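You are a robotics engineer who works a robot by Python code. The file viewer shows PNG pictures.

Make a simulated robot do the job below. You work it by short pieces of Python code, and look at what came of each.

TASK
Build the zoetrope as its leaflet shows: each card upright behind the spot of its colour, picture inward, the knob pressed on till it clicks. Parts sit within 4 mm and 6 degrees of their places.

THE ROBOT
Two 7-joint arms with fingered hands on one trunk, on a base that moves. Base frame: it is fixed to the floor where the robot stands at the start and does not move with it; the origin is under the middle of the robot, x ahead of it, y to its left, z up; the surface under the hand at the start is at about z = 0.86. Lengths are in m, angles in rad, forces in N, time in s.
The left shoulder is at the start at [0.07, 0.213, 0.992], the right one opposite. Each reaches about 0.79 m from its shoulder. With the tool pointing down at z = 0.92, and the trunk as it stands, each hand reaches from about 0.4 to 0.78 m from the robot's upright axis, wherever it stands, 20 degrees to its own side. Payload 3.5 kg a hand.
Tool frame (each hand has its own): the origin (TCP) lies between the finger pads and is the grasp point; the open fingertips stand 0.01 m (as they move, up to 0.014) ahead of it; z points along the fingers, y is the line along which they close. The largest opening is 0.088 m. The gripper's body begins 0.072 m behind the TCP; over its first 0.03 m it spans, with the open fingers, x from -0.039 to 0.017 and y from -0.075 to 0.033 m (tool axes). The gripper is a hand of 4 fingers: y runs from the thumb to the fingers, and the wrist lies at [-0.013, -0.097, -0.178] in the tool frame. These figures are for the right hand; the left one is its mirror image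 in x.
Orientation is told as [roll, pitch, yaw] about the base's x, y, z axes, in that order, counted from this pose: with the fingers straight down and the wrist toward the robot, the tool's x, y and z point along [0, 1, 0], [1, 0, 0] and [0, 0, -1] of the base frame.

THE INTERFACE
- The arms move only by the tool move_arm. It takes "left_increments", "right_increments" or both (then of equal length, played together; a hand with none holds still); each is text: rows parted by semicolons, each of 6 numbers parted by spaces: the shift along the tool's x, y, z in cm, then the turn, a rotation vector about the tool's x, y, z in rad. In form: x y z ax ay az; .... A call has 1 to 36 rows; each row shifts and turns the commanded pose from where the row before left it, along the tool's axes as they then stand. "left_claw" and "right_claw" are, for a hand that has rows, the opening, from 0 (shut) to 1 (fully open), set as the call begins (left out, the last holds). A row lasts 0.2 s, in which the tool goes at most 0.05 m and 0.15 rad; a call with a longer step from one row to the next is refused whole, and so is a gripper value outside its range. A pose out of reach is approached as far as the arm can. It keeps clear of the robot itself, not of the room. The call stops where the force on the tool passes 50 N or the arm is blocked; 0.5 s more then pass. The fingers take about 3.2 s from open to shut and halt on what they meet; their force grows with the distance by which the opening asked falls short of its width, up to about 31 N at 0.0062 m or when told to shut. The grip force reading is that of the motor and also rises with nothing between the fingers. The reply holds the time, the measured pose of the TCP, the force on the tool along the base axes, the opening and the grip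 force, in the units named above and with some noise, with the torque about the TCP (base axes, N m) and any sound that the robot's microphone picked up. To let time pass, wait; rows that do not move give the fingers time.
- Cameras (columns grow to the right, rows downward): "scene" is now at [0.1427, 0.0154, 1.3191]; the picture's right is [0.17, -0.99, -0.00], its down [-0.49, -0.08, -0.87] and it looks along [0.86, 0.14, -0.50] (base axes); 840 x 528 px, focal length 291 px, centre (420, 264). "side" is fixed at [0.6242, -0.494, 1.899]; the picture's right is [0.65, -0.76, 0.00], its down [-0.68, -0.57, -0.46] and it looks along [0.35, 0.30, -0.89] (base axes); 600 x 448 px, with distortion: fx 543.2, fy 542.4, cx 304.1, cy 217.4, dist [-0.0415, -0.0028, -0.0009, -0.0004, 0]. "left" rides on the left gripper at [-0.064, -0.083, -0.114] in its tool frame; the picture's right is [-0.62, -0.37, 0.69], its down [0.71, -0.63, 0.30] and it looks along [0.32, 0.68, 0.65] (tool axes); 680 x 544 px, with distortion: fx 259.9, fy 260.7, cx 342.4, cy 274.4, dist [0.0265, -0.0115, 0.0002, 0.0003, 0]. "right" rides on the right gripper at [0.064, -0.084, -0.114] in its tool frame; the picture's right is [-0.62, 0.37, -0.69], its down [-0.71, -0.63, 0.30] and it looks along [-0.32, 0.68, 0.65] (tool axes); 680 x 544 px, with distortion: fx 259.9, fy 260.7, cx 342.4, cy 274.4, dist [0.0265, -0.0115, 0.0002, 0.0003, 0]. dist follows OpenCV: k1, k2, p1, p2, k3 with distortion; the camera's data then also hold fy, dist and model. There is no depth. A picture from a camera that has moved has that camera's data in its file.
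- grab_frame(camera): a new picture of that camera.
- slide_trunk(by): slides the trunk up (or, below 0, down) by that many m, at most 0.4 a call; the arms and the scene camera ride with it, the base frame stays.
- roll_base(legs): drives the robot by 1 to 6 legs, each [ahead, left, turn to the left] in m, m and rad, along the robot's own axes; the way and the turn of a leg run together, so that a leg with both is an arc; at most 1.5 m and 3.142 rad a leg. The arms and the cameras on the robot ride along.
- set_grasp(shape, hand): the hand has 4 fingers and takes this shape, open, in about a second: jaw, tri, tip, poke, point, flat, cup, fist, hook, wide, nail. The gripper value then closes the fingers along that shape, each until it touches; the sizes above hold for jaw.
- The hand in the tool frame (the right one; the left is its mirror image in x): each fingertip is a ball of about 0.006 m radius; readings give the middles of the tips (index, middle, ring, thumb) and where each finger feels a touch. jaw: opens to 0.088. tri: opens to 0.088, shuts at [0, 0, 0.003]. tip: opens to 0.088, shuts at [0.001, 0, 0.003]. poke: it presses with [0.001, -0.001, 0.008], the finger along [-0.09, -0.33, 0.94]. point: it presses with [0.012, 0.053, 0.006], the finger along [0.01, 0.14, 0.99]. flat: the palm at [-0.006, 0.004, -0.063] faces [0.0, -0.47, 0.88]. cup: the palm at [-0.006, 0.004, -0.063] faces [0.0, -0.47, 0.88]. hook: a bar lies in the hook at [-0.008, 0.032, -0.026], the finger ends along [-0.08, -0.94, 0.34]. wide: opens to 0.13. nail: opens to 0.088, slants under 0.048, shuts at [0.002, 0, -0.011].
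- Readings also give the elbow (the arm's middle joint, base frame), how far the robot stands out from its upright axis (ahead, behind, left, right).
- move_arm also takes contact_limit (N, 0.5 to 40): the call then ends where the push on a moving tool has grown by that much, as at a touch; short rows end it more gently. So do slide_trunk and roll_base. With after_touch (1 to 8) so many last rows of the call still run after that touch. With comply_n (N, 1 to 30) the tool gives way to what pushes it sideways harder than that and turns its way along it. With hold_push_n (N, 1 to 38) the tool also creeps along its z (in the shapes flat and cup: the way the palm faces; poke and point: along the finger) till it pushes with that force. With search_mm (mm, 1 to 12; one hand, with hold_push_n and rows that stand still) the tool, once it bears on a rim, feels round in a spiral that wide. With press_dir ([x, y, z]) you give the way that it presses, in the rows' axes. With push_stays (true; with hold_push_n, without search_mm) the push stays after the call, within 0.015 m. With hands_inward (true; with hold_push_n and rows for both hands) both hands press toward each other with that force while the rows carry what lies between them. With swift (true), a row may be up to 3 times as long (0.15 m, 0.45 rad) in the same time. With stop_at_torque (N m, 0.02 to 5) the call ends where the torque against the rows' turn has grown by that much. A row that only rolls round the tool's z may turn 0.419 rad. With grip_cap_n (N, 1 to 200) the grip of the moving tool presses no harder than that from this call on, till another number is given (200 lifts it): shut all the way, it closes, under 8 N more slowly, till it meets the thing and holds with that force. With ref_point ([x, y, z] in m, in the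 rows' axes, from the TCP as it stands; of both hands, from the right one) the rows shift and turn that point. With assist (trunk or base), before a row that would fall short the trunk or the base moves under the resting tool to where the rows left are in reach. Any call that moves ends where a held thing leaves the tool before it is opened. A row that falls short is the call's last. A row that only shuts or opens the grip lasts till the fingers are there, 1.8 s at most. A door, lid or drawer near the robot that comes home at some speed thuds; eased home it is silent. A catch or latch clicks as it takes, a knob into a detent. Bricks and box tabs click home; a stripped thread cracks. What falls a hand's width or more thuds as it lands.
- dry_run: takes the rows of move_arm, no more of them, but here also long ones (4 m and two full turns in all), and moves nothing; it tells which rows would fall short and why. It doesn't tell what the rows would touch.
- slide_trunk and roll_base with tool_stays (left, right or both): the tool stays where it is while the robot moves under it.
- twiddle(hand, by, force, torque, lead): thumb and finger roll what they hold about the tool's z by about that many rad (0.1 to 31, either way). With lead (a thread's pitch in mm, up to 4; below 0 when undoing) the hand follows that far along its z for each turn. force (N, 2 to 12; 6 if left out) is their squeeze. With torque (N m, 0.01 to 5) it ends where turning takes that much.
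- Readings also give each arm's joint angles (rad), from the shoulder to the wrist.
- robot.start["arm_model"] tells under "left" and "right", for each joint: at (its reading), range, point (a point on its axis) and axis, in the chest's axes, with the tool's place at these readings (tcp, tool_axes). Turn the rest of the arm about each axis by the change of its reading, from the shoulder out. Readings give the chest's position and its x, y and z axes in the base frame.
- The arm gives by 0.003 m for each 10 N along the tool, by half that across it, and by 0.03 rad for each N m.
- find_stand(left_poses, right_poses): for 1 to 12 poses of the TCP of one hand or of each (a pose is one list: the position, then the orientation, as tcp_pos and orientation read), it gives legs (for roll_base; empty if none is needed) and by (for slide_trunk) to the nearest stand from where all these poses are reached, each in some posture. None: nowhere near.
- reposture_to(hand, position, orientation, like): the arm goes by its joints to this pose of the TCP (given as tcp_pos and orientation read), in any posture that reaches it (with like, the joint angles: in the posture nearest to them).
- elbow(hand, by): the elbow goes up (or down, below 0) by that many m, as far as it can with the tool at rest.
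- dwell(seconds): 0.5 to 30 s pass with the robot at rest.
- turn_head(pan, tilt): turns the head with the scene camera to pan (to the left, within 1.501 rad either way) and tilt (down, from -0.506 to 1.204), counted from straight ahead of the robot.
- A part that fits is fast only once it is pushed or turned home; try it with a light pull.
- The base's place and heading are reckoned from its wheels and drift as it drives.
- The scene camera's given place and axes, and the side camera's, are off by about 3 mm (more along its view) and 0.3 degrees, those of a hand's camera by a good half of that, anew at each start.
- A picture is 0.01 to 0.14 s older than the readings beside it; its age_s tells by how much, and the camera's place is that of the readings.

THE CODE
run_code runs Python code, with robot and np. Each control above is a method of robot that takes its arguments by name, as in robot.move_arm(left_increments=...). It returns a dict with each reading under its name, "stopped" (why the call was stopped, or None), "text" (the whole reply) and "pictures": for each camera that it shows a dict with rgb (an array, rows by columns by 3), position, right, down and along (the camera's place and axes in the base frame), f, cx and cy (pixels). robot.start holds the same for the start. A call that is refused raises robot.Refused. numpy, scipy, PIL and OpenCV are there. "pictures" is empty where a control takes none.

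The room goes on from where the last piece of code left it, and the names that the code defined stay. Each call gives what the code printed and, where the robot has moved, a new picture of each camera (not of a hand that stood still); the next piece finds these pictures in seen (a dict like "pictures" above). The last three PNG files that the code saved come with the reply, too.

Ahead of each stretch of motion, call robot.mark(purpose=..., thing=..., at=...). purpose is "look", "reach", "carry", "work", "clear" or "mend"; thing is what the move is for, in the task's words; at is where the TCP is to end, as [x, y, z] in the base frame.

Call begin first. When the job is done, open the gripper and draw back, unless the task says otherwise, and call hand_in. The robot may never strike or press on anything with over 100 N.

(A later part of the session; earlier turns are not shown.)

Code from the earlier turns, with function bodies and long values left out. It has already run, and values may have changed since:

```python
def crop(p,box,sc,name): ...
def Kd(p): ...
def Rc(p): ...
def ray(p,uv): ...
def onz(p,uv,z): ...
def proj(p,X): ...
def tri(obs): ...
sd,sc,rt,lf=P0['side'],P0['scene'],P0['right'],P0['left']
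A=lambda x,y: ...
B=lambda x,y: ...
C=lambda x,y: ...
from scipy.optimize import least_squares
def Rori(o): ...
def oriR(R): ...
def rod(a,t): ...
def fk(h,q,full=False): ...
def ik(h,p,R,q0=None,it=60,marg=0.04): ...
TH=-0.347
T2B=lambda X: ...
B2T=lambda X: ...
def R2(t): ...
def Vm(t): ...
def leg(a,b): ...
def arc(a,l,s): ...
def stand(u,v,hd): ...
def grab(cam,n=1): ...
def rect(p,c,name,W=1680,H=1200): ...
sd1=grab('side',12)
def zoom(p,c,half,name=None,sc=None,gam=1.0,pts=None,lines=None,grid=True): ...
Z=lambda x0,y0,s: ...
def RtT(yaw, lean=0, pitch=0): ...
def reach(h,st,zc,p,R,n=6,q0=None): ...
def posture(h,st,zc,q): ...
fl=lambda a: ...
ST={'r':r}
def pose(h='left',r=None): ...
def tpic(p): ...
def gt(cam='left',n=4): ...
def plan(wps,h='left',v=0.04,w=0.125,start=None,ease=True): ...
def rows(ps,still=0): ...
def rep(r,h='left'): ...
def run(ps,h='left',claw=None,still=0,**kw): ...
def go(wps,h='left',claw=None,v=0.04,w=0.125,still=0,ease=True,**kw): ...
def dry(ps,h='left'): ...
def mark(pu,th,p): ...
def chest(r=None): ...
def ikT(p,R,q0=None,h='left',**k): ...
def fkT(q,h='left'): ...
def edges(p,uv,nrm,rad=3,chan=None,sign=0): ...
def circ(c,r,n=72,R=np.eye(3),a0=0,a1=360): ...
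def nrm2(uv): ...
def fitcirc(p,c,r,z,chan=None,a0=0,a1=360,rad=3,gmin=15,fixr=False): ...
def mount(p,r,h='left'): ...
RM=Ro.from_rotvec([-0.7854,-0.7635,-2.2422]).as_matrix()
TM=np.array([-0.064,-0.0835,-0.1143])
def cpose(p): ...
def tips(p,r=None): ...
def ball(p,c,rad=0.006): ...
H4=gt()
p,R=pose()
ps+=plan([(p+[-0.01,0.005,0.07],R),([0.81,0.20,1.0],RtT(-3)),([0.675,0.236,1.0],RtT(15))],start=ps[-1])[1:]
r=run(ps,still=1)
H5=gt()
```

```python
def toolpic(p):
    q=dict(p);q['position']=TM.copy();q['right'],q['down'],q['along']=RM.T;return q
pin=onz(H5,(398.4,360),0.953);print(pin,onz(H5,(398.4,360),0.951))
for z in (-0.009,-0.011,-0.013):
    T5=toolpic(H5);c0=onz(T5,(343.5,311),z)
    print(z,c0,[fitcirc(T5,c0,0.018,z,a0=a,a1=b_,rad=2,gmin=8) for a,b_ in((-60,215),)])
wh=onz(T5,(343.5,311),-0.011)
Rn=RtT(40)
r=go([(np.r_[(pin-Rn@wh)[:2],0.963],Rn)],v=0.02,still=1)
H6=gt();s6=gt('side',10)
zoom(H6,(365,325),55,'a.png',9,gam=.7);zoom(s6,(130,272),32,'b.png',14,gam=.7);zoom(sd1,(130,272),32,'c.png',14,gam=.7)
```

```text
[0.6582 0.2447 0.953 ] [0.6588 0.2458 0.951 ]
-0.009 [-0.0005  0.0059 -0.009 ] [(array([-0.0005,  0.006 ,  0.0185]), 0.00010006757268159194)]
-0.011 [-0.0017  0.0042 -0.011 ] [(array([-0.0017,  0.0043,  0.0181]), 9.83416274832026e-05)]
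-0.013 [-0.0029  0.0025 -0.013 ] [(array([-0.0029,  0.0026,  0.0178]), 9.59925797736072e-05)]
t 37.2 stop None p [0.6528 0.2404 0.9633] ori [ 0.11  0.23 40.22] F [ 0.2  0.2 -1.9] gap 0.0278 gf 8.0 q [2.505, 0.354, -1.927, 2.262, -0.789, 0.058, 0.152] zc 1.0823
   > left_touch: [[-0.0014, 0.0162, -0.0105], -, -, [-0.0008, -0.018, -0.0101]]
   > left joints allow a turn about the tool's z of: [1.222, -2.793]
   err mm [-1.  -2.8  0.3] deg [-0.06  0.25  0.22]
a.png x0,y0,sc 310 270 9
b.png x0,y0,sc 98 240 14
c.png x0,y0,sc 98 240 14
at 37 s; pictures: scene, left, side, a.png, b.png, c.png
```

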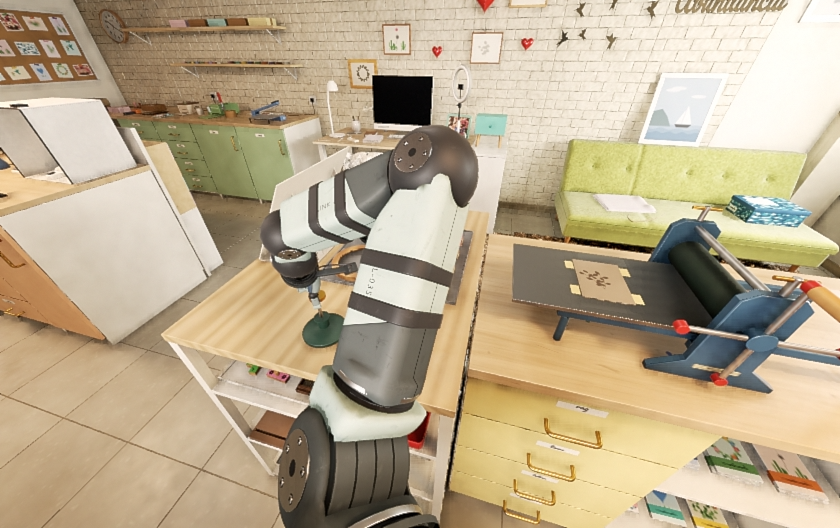

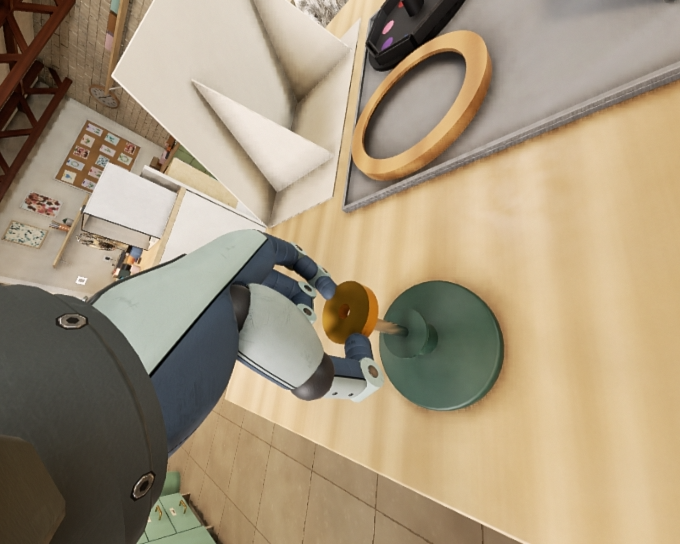

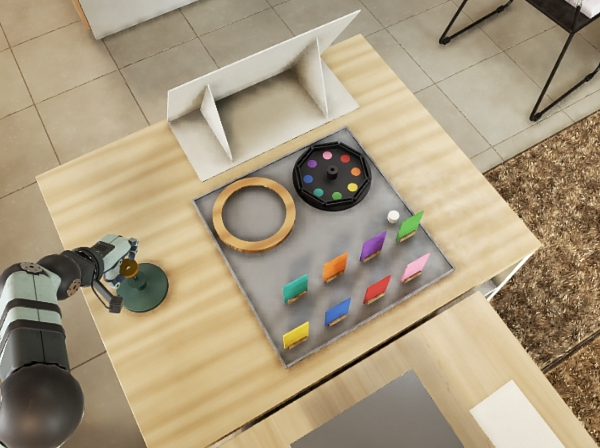

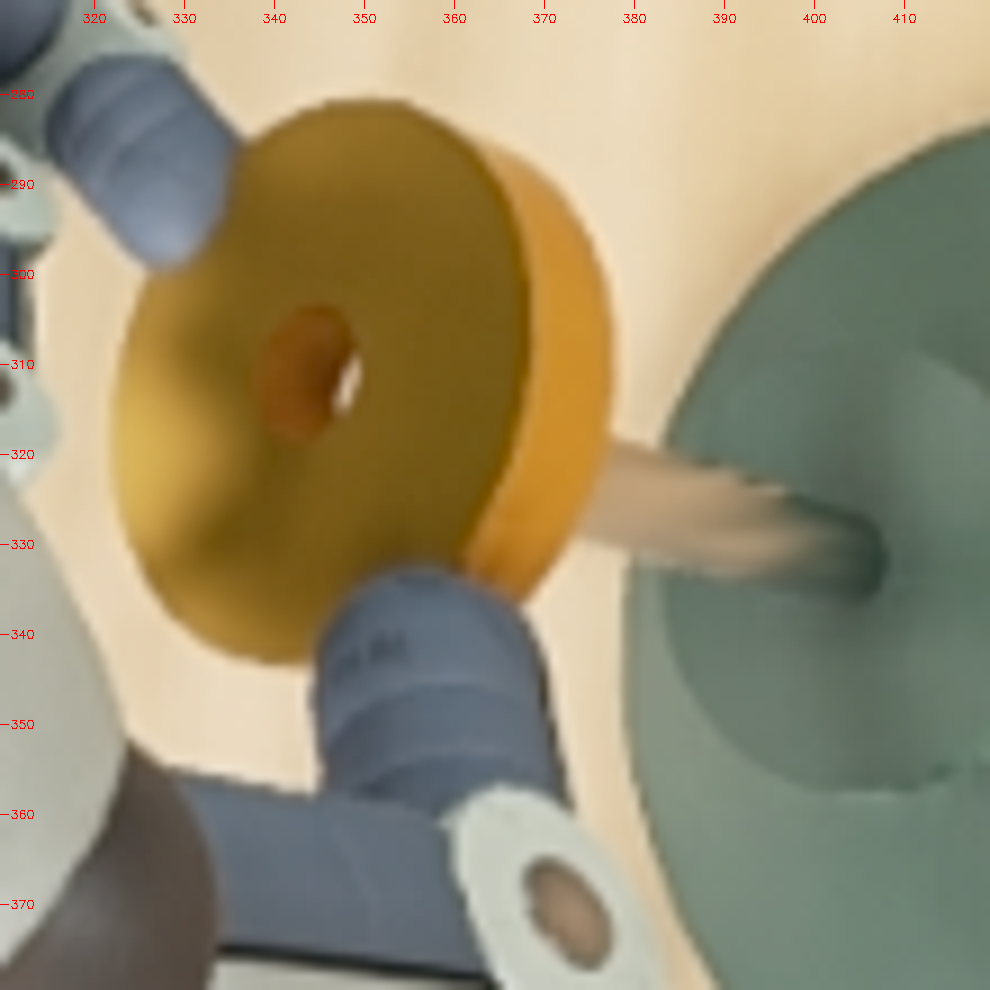

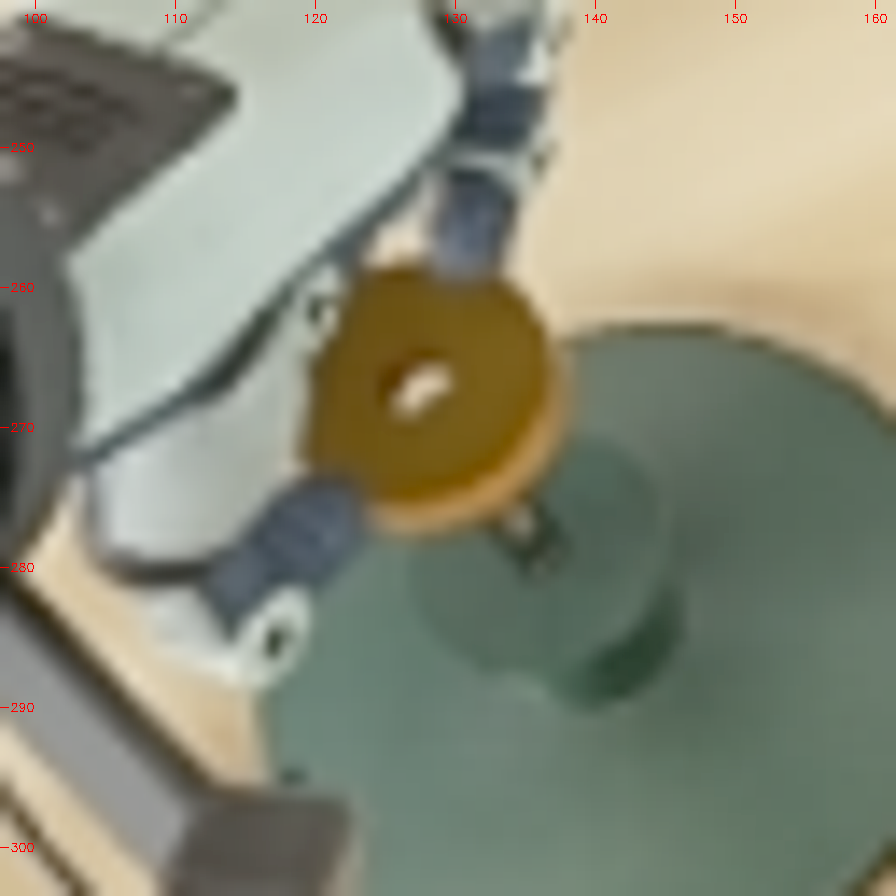

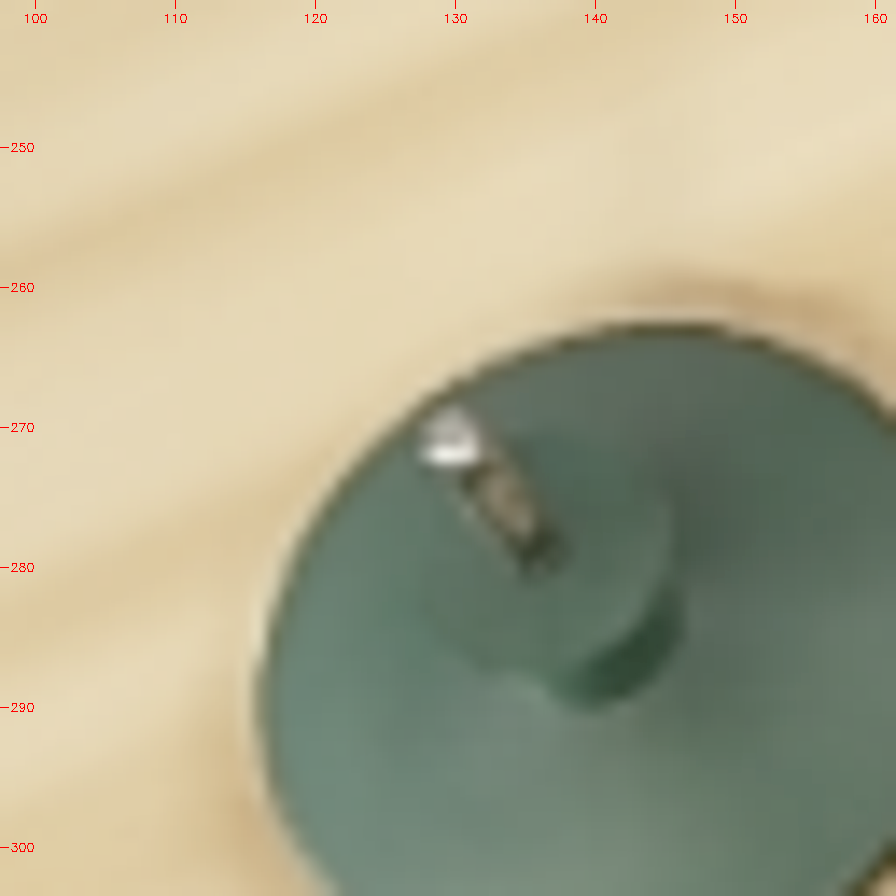

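```python
tl,tr_,tsd,tsc=tpic(lf),tpic(rt),tpic(sd1),tpic(sc)
H6s=gt('scene',8)
def az(p,c): return np.degrees(np.arctan2(c[1]-p['position'][1],c[0]-p['position'][0]))
def fitcyl(p,c,r,zt,zb,chan=None,rad=4,gmin=25,skip=None):
    # silhouette of an upright cylinder: far half of the top rim, near half of the bottom rim
    x=np.r_[c[:2],r];a=az(p,c)
    for it in range(4):
        X=[]
        for z,a0 in((zt,a-75),(zb,a+105)):
            uv=proj(p,circ([*x[:2],z],x[2],50,a0=a0,a1=a0+150));e,g=edges(p,uv,nrm2(uv),rad if it==0 else 2,chan)
            X+=[onz(p,q,z)[:2] for q in e[g>gmin]]
        X=np.array(X);s=least_squares(lambda x:np.linalg.norm(X-x[:2],axis=1)-x[2],x,loss='cauchy',f_scale=2e-4);x=s.x
    return x,round(float(np.median(abs(s.fun))*1e3),3)
for zb in (0.860,0.863):
  for h in (0.008,0.011):
    print(zb,h)
    for n,p in dict(H5=H5,H6=H6,tl=tl,tr=tr_,sd=tsd).items(): print('  ',n,fitcyl(p,[0.659,0.244],0.06,zb+h,zb,chan=(1,0,0),rad=5))
zoom(H5,(462,375),70,'a.png',8,gam=.7);zoom(H6s,(320,315),40,'b.png',12,gam=.7)
```

```text
0.86 0.008
   H5 (array([0.6579, 0.2449, 0.0522]), 0.079)
   H6 (array([0.6569, 0.2456, 0.0521]), 0.088)
   tl (array([0.6623, 0.2451, 0.0529]), 0.262)
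   tr (array([0.6607, 0.2404, 0.0525]), 0.082)
   sd (array([0.6595, 0.2406, 0.0518]), 0.133)
0.86 0.011
   H5 (array([0.6824, 0.2879, 0.0071]), 0.314)
   H6 (array([0.661 , 0.2482, 0.0576]), 0.096)
   tl (array([0.6583, 0.2461, 0.0535]), 1.405)
   tr (array([0.6595, 0.2395, 0.0514]), 0.251)
   sd (array([0.6597, 0.2398, 0.0512]), 0.217)
0.863 0.008
   H5 (array([0.6824, 0.2886, 0.0065]), 0.311)
   H6 (array([0.6608, 0.2483, 0.0574]), 0.15)
   tl (array([0.6603, 0.2445, 0.0517]), 0.193)
   tr (array([0.6589, 0.2388, 0.052 ]), 0.081)
   sd (array([0.6598, 0.2391, 0.0516]), 0.134)
0.863 0.011
   H5 (array([0.6814, 0.2861, 0.0071]), 0.235)
   H6 (array([0.6609, 0.2462, 0.0571]), 0.101)
   tl (array([0.6589, 0.2449, 0.0504]), 0.249)
   tr (array([0.6578, 0.2379, 0.0509]), 0.253)
   sd (array([0.66  , 0.2383, 0.051 ]), 0.217)
a.png x0,y0,sc 392 305 8
b.png x0,y0,sc 280 275 12
at 37 s; pictures: a.png, b.png
```

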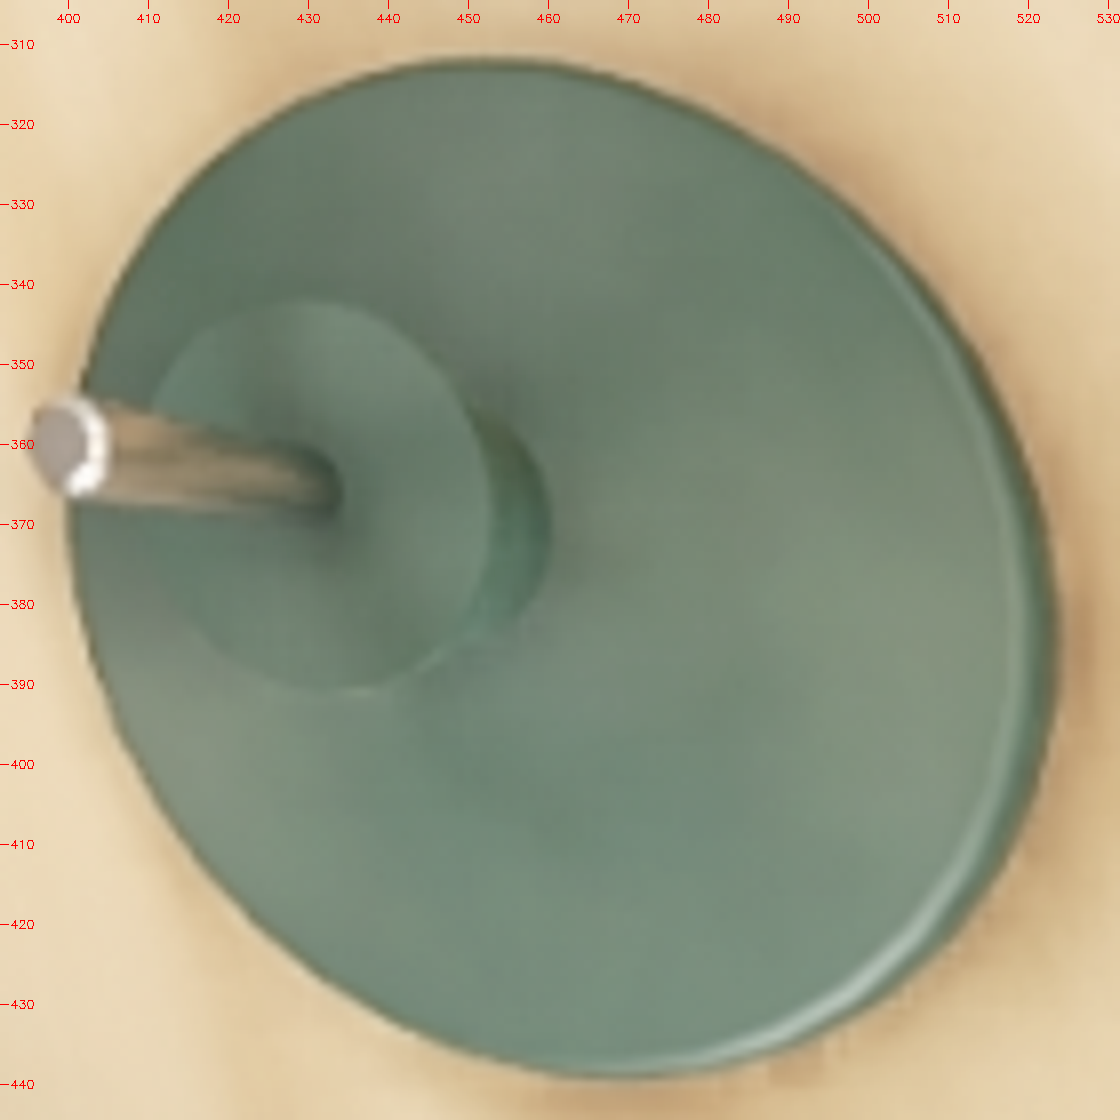

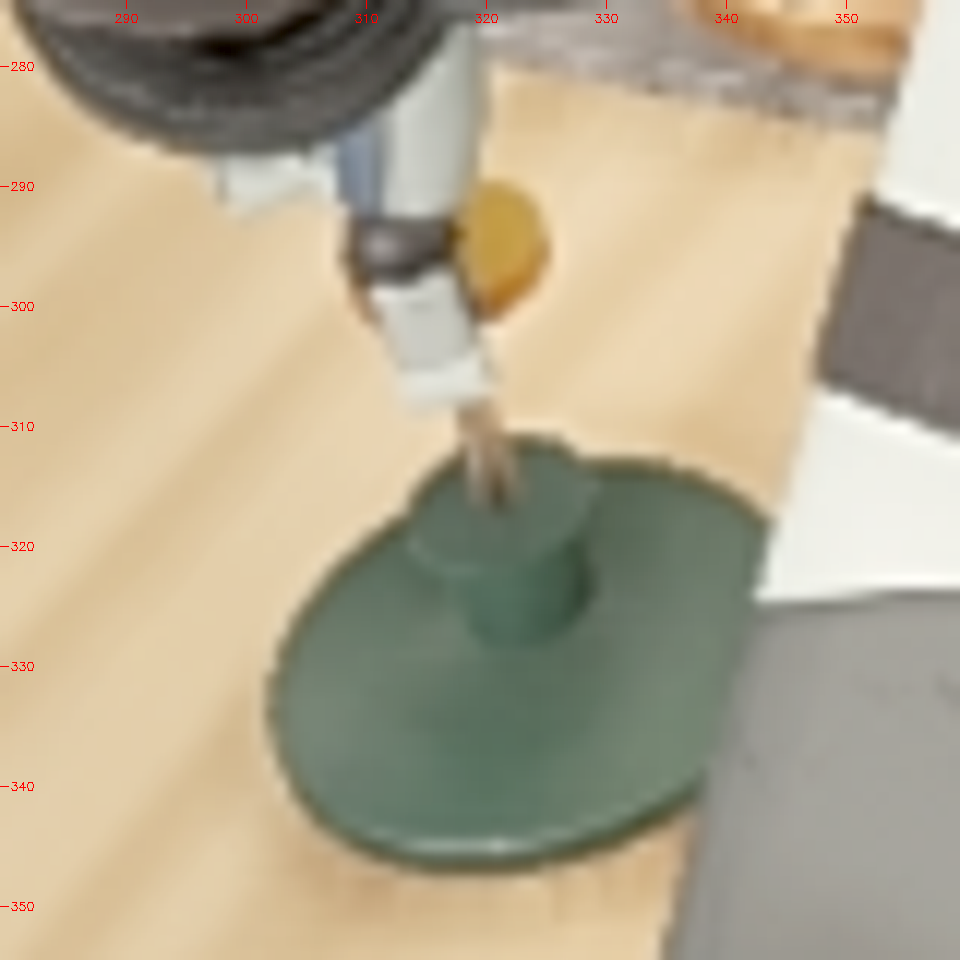

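```python
c,R=cpose(H6);T6=toolpic(H6)
xw,_=fitcirc(T6,[-0.002,0.004],0.018,-0.0115,a0=-60,a1=215,rad=2,gmin=8);wh=np.r_[xw[:2],-0.0115];W=c+R@wh;print(xw,W)
for h in (0.006,0.008):
  for zb in (0.860,0.862): print(h,zb,fitcyl(H6,[0.657,0.2455],0.052,zb+h,zb,chan=(1,0,0),rad=3),fitcyl(H5,[0.657,0.2455],0.052,zb+h,zb,chan=(1,0,0),rad=3))
print('side washer',fitcyl(s6,onz(s6,(127.3,266.7),W[2]),0.018,W[2],W[2]-0.008,rad=1.5,gmin=15),onz(s6,(127.3,266.7),W[2]),'pin',onz(tsd,(129.6,270.3),0.953),fitcyl(tsd,[0.6595,0.2406],0.052,.868,.86,chan=(1,0,0),rad=2))
print('scene washer',onz(H6s,(316.6,295.6),W[2]-0.004),'stand',fitcyl(H6s,onz(H6s,(323,329.5),0.864),0.052,.868,.86,chan=(1,0,0),rad=2))
```

```text
[-0.002   0.0039  0.018 ] [0.6585 0.2429 0.9751]
0.006 0.86 (array([0.657 , 0.2464, 0.0528]), 0.145) (array([0.6582, 0.2455, 0.0527]), 0.108)
0.006 0.862 (array([0.6568, 0.2454, 0.0523]), 0.143) (array([0.6578, 0.2448, 0.0523]), 0.108)
0.008 0.86 (array([0.6569, 0.2456, 0.0521]), 0.095) (array([0.6579, 0.2449, 0.0522]), 0.082)
0.008 0.862 (array([0.6566, 0.2446, 0.0516]), 0.094) (array([0.6575, 0.2442, 0.0517]), 0.084)
side washer (array([0.6615, 0.2363, 0.0163]), 1.573) [0.6609 0.2381 0.9751] pin [0.6597 0.2408 0.953 ] (array([0.6595, 0.2406, 0.0518]), 0.134)
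scene washer [0.6633 0.2466 0.9711] stand (array([0.6618, 0.2488, 0.0517]), 0.18)
at 37 s; pictures: none, as the robot has not moved
```

```python
def rel(ds,R=None,**kw):
    p,R0_=pose();ps=[(p,R0_)]
    for d in ds: ps.append((ps[-1][0]+np.array(d,float),R0_ if R is None else R))
    return run(ps,**kw)
r=rel([[-0.0015,0.0025,-0.003]]+[[0,0,-0.003]]*8,contact_limit=2.5)
H7=gt();c,R=cpose(H7);print(c,c+R@wh,fitcyl(H7,[0.657,0.2455],0.052,.8685,.8605,chan=(1,0,0),rad=3))
zoom(H7,(365,325),55,'a.png',9,gam=.7)
```

```text
t 39.0 stop stopped in row 7 (left hand): the force on the tool changed by as much as was asked; the commanded pose now lies on the row's line, as far along as the tool got p [0.6529 0.2433 0.9481] ori [ 0.11  0.23 40.16] F [-1.5 -1.1 -1.5] gap 0.0271 gf 7.4 q [2.505, 0.396, -1.897, 2.269, -0.777, 0.11, 0.14] zc 1.0823
   > left_touch: [[-0.0018, 0.0163, -0.0096], -, -, [0.0, -0.0186, -0.009]]
   > left joints allow a turn about the tool's z of: [1.222, -2.793]
   > stopped in row 7 (left hand): the force on the tool changed by as much as was asked; the commanded pose now lies on the row's line, as far along as the tool got
   err mm [ 1.5  0.4 11.8] deg [ 0.   -0.   -0.06]
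[0.6522 0.2441 0.9478] [0.6566 0.2451 0.9593] (array([0.6558, 0.2451, 0.052 ]), 0.103)
a.png x0,y0,sc 310 270 9
at 39 s; pictures: scene, left, side, a.png
```

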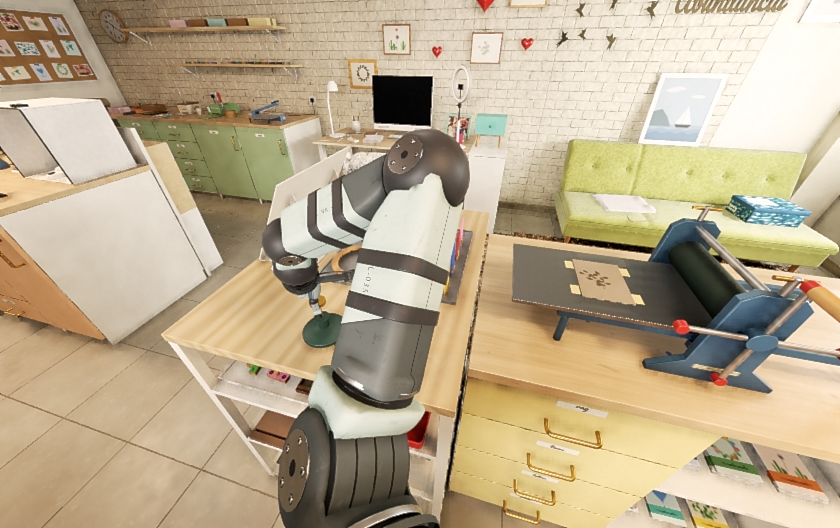

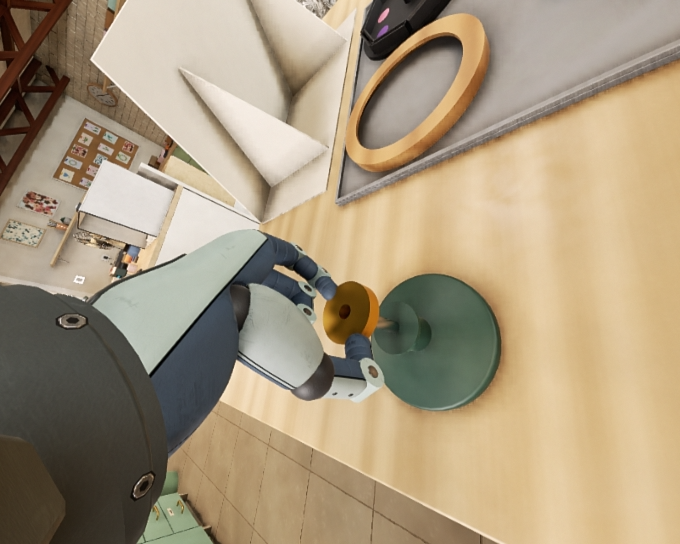

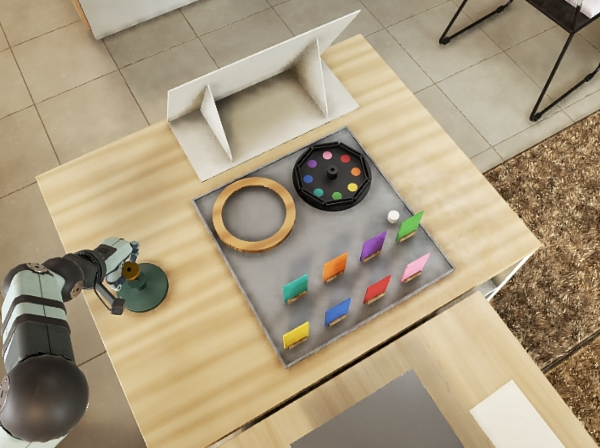

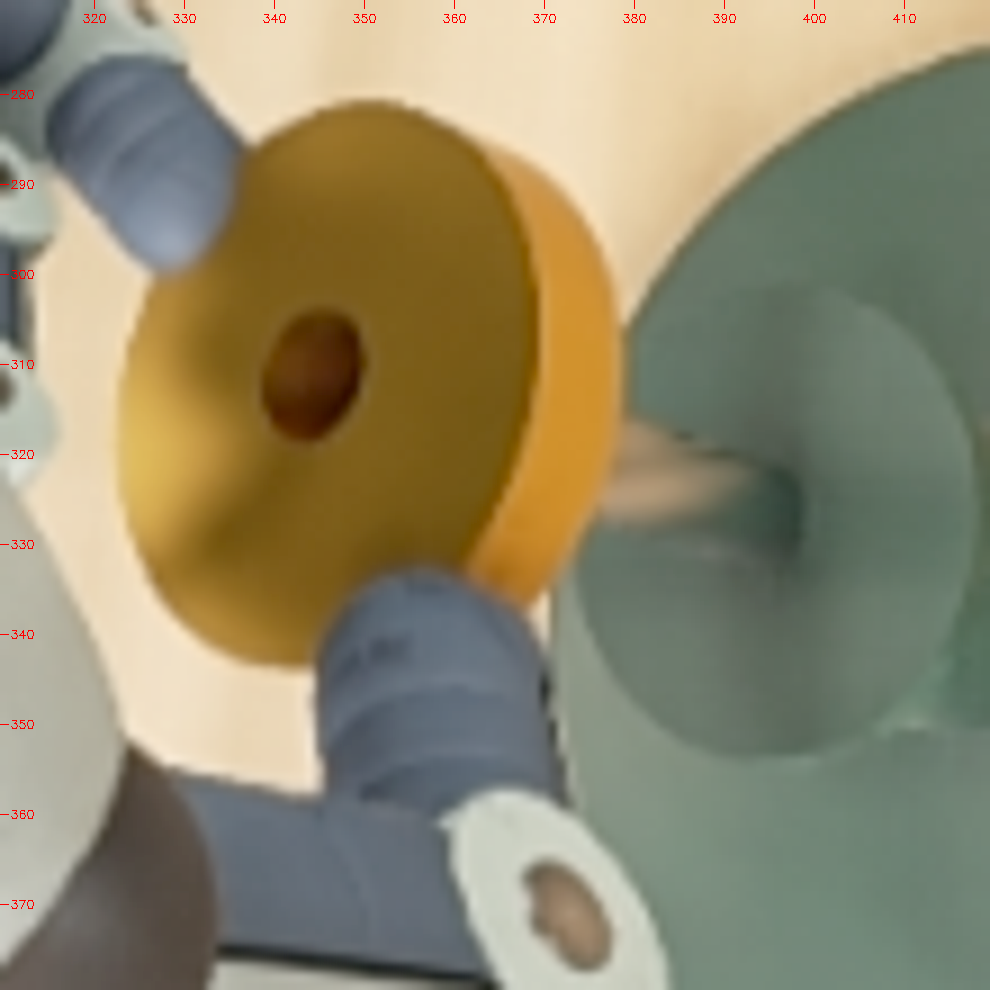

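```python
r=rel([[-0.0008,-0.0002,0]]+[[0,0,-0.002]]*3+[[0,0,-0.004]]*3,contact_limit=4,still=3)
H8=gt();c,R=cpose(H8);print(c,c+R@wh,fitcyl(H8,[0.657,0.2455],0.052,.8685,.8605,chan=(1,0,0),rad=3))
zoom(H8,(365,325),55,'a.png',9,gam=.7)
```

```text
t 41.2 stop None p [0.6514 0.2433 0.9307] ori [ 0.17  0.23 40.22] F [ 0.1  0.3 -1. ] gap 0.0276 gf 8.3 q [2.496, 0.433, -1.857, 2.281, -0.761, 0.169, 0.134] zc 1.0823
   > left_mean force: [0.32, -0.13, -0.37]
   > left_touch: [[-0.0012, 0.0163, -0.0101], -, -, [0.0, -0.0174, -0.0103]]
   > right_mean force: [-0.06, -0.07, -0.12]
   > left joints allow a turn about the tool's z of: [1.222, -2.793]
   err mm [-0.7  0.2  0.6] deg [0.04 0.04 0.06]
[0.6527 0.2443 0.9313] [0.657  0.2453 0.9428] (array([0.657 , 0.2457, 0.0522]), 0.11)
a.png x0,y0,sc 310 270 9
at 41 s; pictures: scene, left, side, a.png
```

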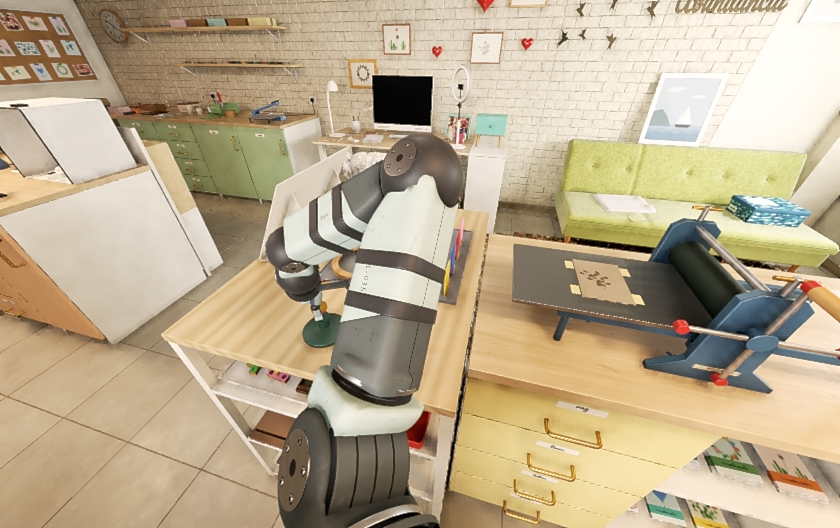

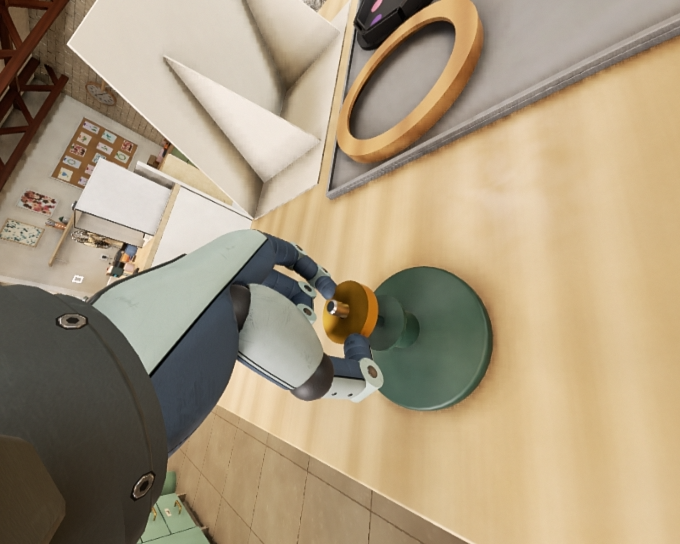

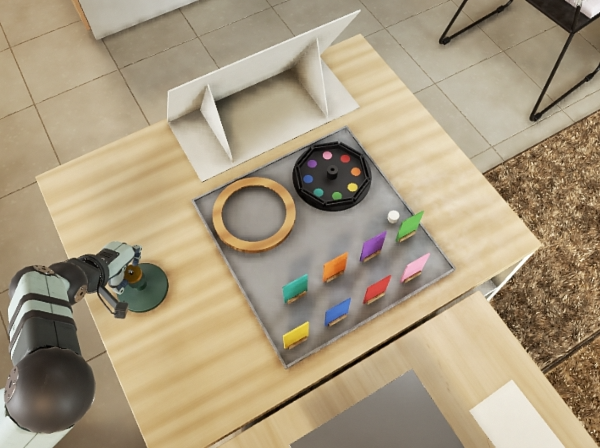

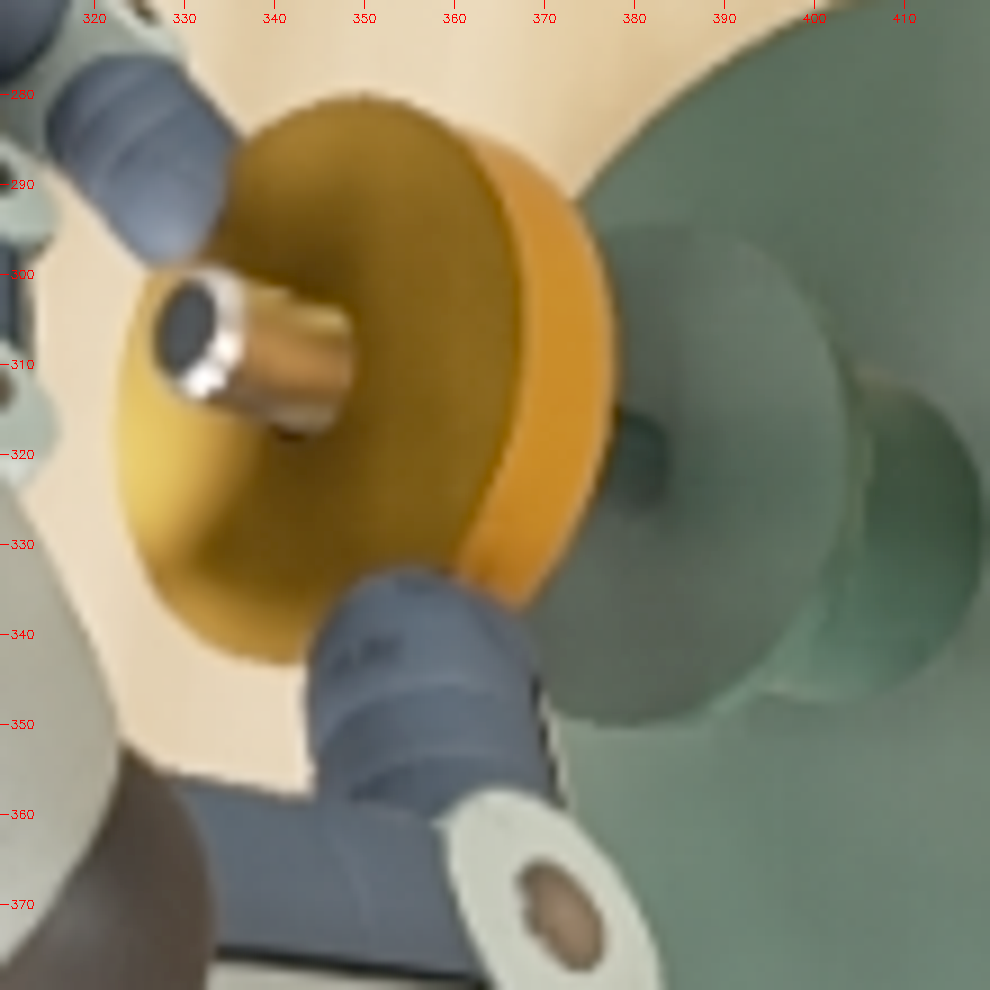

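```python
r=rel([[0,0,-0.0045]]*3,contact_limit=3)
mark('clear','washer',[0.66,0.24,1.0])
r=run([pose()],claw=0.047/0.088,still=2)
H9=gt()
p,R=pose()
r=go([(p+[0,0,0.05],R),(p+[0.02,-0.005,0.10],RtT(32))],v=0.03)
H10=gt()
zoom(H9,(365,325),55,'a.png',9,gam=.7);zoom(H10,(440,370),75,'b.png',7,gam=.7)
```

```text
t 42.4 stop None p [0.6505 0.2433 0.918 ] ori [ 0.17  0.23 40.16] F [ 1.7 -1.1  0.9] gap 0.0276 gf 8.0 q [2.491, 0.464, -1.827, 2.288, -0.75, 0.215, 0.131] zc 1.0824
   > left_touch: [[-0.0019, 0.0152, -0.0102], -, -, [0.0002, -0.0184, -0.0096]]
   > left joints allow a turn about the tool's z of: [1.396, -2.793]
   err mm [-0.9  0.   0.8] deg [ 0.   -0.   -0.06]
t 44.0 stop None p [0.6505 0.2446 0.9166] ori [ 0.11  0.23 40.16] F [ 1.6 -0.8 -0.2] gap 0.0491 gf 0.1 q [2.491, 0.468, -1.829, 2.286, -0.75, 0.216, 0.129] zc 1.0824
   > left_mean force: [0.53, -0.58, 0.11]
   > right_mean force: [-0.03, 0.08, 0.05]
   > left joints allow a turn about the tool's z of: [1.396, -2.793]
t 45.8 stop None p [0.6702 0.24   1.0165] ori [ 0.29 -0.06 32.09] F [-0.1 -0.3 -0.8] gap 0.0491 gf 0.1 q [2.585, 0.284, -2.014, 2.136, -0.866, -0.122, 0.079] zc 1.082
   > left joints allow a turn about the tool's z of: [1.047, -3.665]
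   err mm [-0.3  0.4 -0.1] deg [0.27 0.1  0.09]
a.png x0,y0,sc 310 270 9
b.png x0,y0,sc 365 295 7
at 46 s; pictures: scene, left, side, a.png, b.png
```

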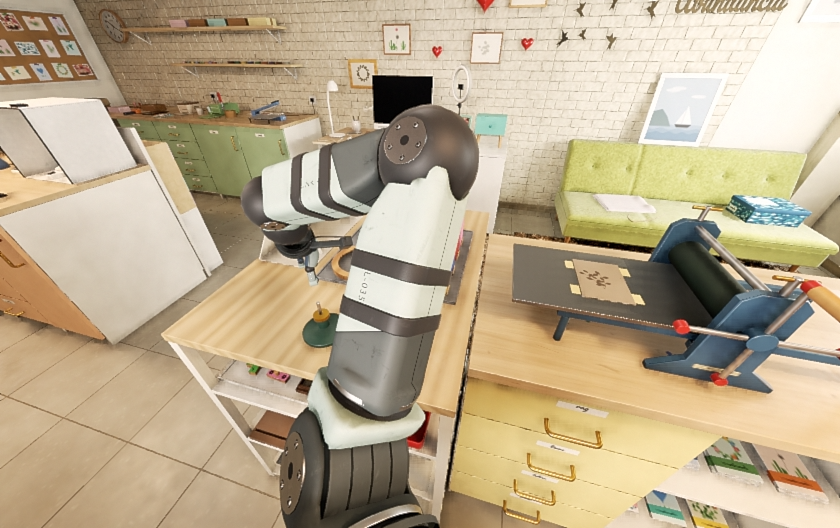

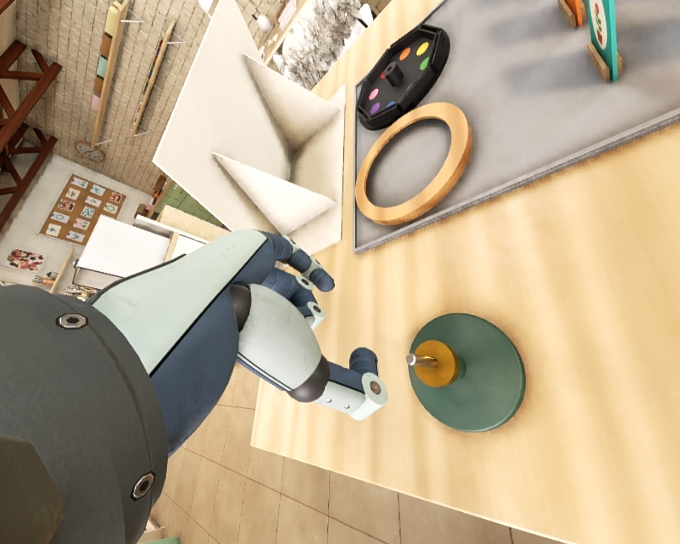

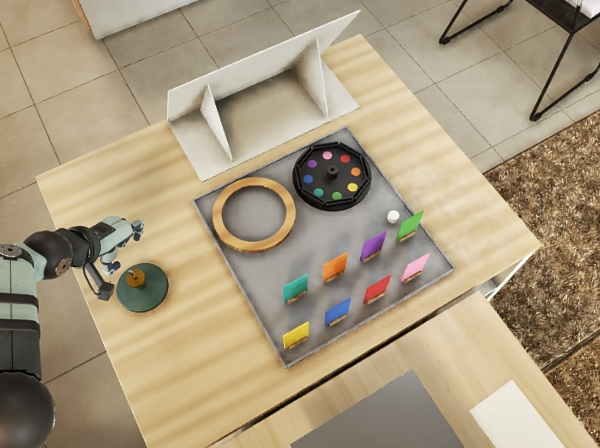

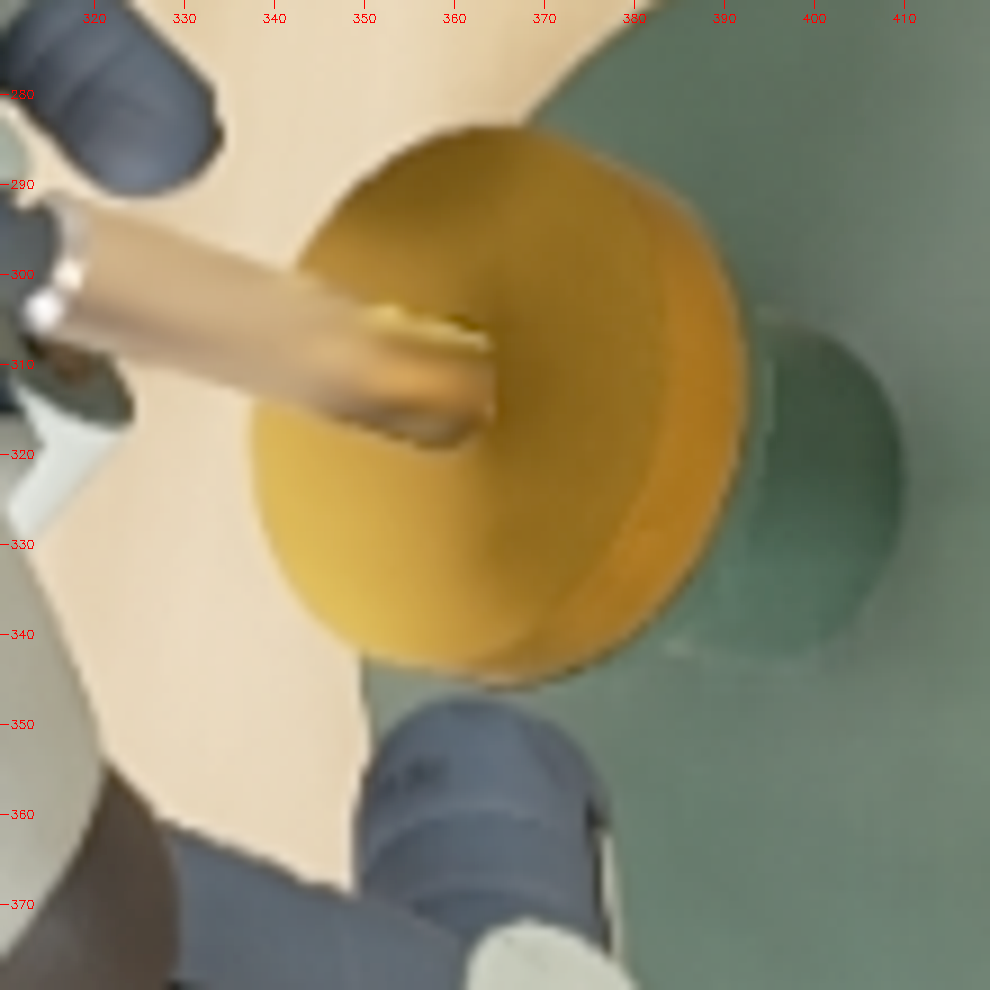

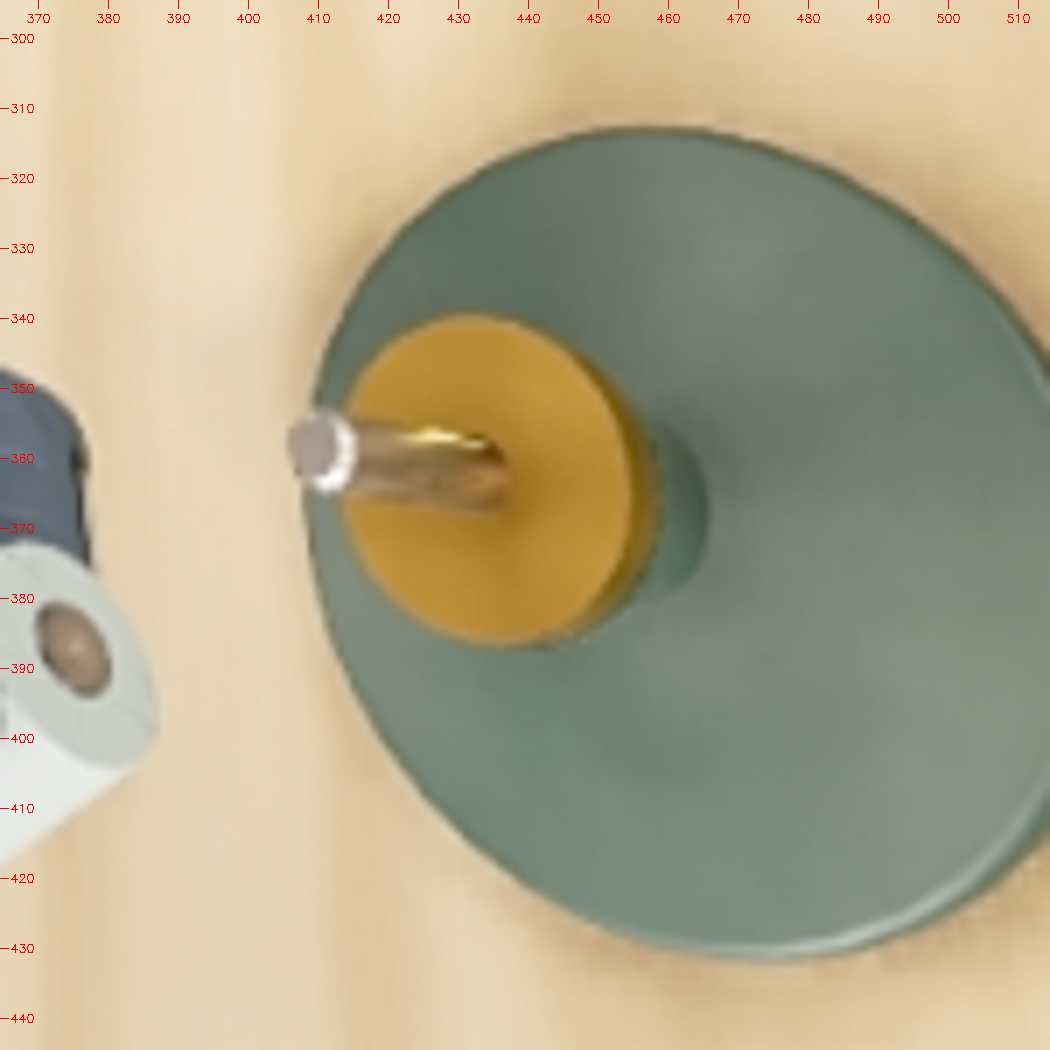

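```python
s10=gt('side',8);print(fitcyl(s10,[0.6595,0.2406],0.052,.868,.86,chan=(1,0,0),rad=2))
xs,_=fitcyl(H10,[0.657,0.2455],0.052,.8685,.8605,chan=(1,0,0),rad=3);print(xs)
for z in (0.912,0.916,0.920):print(z,fitcirc(H10,onz(H10,(433,363),z),0.018,z,chan=(1,0,0),rad=2))
for z in (0.951,0.953):print(onz(H10,(408.8,358.2),z))
qn=np.array([2.6,1.2,-0.7,0.5,0,-0.6,-0.4])
for st in [(0.25,0.16,-60),(0.255,0.2,-62)]:
    for y in (5,20,35):
        for z in (0.89,0.98):
            q,e=reach('left',st,1.082,(1.126,0.274,z),RtT(y),1,qn);print(st,y,z,q.round(2),round(e,4))
qn=np.array([2.6,.5,-1.5,2.1,-.6,0,-0.4])
for st in [(0.05,0.16,-60),(0.05,0.22,-62)]:
    for y in (0,-20,-40,-55):
        q,e=reach('left',st,1.082,(0.657,0.245,0.98),RtT(y),1,qn);print(st,y,q.round(2),round(e,4),posture('left',st,1.082,q))
```

```text
(array([0.6595, 0.2406, 0.0518]), 0.144)
[0.657  0.2452 0.0521]
0.912 (array([0.658 , 0.2475, 0.0186]), 6.888532633511288e-05)
0.916 (array([0.6576, 0.2455, 0.0182]), 6.820551241238856e-05)
0.92 (array([0.6571, 0.2436, 0.0179]), 6.747454436510647e-05)
[0.6577 0.2466 0.951 ]
[0.6575 0.2454 0.953 ]
(0.25, 0.16, -60) 5 0.89 [ 2.42  1.08 -0.58  0.79  0.16 -0.49 -0.21] 0.0
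(0.25, 0.16, -60) 5 0.98 [ 2.57  0.98 -0.7   0.72  0.21 -0.68 -0.24] 0.0002
(0.25, 0.16, -60) 20 0.89 [ 2.29  1.02 -0.5   0.76  0.34 -0.5  -0.  ] 0.0
(0.25, 0.16, -60) 20 0.98 [ 2.44  0.93 -0.64  0.69  0.38 -0.69 -0.05] 0.0001
(0.25, 0.16, -60) 35 0.89 [ 2.08  0.97 -0.4   0.61  0.49 -0.62  0.21] 0.0
(0.25, 0.16, -60) 35 0.98 [ 2.22  0.91 -0.58  0.52  0.5  -0.83  0.17] 0.0
(0.255, 0.2, -62) 5 0.89 [ 2.47  1.04 -0.6   0.89  0.21 -0.44 -0.18] 0.0
(0.255, 0.2, -62) 5 0.98 [ 2.61  0.93 -0.71  0.83  0.26 -0.62 -0.21] 0.0
(0.255, 0.2, -62) 20 0.89 [ 2.34  0.98 -0.51  0.85  0.39 -0.45  0.03] 0.0002
(0.255, 0.2, -62) 20 0.98 [ 2.48  0.88 -0.64  0.78  0.42 -0.64 -0.02] 0.0001
(0.255, 0.2, -62) 35 0.89 [ 2.12  0.94 -0.41  0.69  0.54 -0.58  0.24] 0.0002
(0.255, 0.2, -62) 35 0.98 [ 2.26  0.86 -0.58  0.61  0.56 -0.79  0.18] 0.0002
(0.05, 0.16, -60) 0 [ 2.69  0.11 -1.5   2.24 -0.61 -0.02 -0.05] 0.0 [[0.27, 0.21, 1.08], [0.39, 0.13, 1.34], [0.56, 0.26, 1.16]]
(0.05, 0.16, -60) -20 [ 2.8   0.24 -1.57  2.16 -0.79 -0.12 -0.44] 0.0 [[0.27, 0.21, 1.08], [0.4, 0.18, 1.35], [0.57, 0.29, 1.16]]
(0.05, 0.16, -60) -40 [ 2.87  0.36 -1.62  2.03 -0.94 -0.29 -0.73] 0.0 [[0.27, 0.21, 1.08], [0.42, 0.21, 1.34], [0.59, 0.32, 1.16]]
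(0.05, 0.16, -60) -55 [ 2.92  0.45 -1.62  1.91 -1.03 -0.45 -0.88] 0.0 [[0.27, 0.21, 1.08], [0.43, 0.24, 1.33], [0.61, 0.33, 1.16]]
(0.05, 0.22, -62) 0 [ 2.63  0.01 -1.39  2.27 -0.55 -0.02  0.11] 0.0001 [[0.27, 0.26, 1.08], [0.37, 0.15, 1.34], [0.56, 0.26, 1.16]]
(0.05, 0.22, -62) -20 [ 2.74  0.15 -1.46  2.21 -0.73 -0.07 -0.31] 0.0 [[0.27, 0.26, 1.08], [0.39, 0.19, 1.35], [0.57, 0.29, 1.16]]
(0.05, 0.22, -62) -40 [ 2.82  0.28 -1.51  2.1  -0.89 -0.22 -0.63] 0.0 [[0.27, 0.26, 1.08], [0.41, 0.23, 1.34], [0.59, 0.32, 1.16]]
(0.05, 0.22, -62) -55 [ 2.86  0.37 -1.53  1.99 -0.99 -0.36 -0.82] 0.0001 [[0.27, 0.26, 1.08], [0.42, 0.26, 1.34], [0.61, 0.33, 1.16]]
at 46 s; pictures: none, as the robot has not moved
```

```python
def base():
    b=ST['r']['robot x, y, heading'];return np.r_[B2T([b[0],b[1],0])[:2],np.degrees(b[2]-TH)]
def drive(sts,**kw):
    w=[np.array(ST['r']['robot x, y, heading'])]+[stand(u,v,np.radians(h)) for u,v,h in sts]
    r=robot.roll_base(legs=[leg(w[i],w[i+1]) for i in range(len(sts))],**kw);ST['r']=r;rep(r);print('base',base());return r
mark('reach','disc',[1.126,0.274,0.89])
r=robot.set_grasp(shape='tri',hand='left');ST['r']=r
ps=plan([([0.93,0.17,1.03],RtT(36))]);d=dry(ps)
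if 'every row' in d['text']:
    r=run(ps,claw=0.05/0.088)
    r=drive([(0.245,0.18,-60)])
    print(r['left_fingertips'])
    D1=gt();zoom(D1,proj(D1,[1.126,0.274,0.88])[0],100,'a.png',5,gam=.6)
```

```text
9 rows: every row is in reach
left fingertips at the last pose, as now bent (base frame): [[0.983, -0.151, 1.03], [0.977, -0.138, 1.029], [0.921, -0.139, 1.078], [0.886, -0.173, 1.031]]
t 49.3 stop None p [0.9305 0.1681 1.0316] ori [-0.34 -0.11 35.98] F [0.9 0.1 0.1] gap 0.0512 gf 0.1 q [2.403, 0.578, -1.452, 1.077, -0.579, -0.572, 0.845] zc 1.082
   > left joints allow a turn about the tool's z of: [1.047, -0.873]
   err mm [ 0.5 -1.9  1.6] deg [-0.21 -0.29 -0.02]
t 51.7 stop None p [1.0654 0.3047 1.0311] ori [-0.4   0.   27.39] F [-0.4  0.5  0.6] gap 0.0512 gf 0.1 q [2.403, 0.579, -1.452, 1.079, -0.579, -0.571, 0.845] zc 1.0811
base [  0.2432   0.1771 -59.9314]
[[-0.0068, 0.0309, 0.0036], [0.008, 0.0311, 0.0026], [0.0216, -0.006, -0.0462], [0.0002, -0.032, 0.0031]]
a.png x0,y0,sc 376 186 5
at 52 s; pictures: scene, right, left, side, a.png
```

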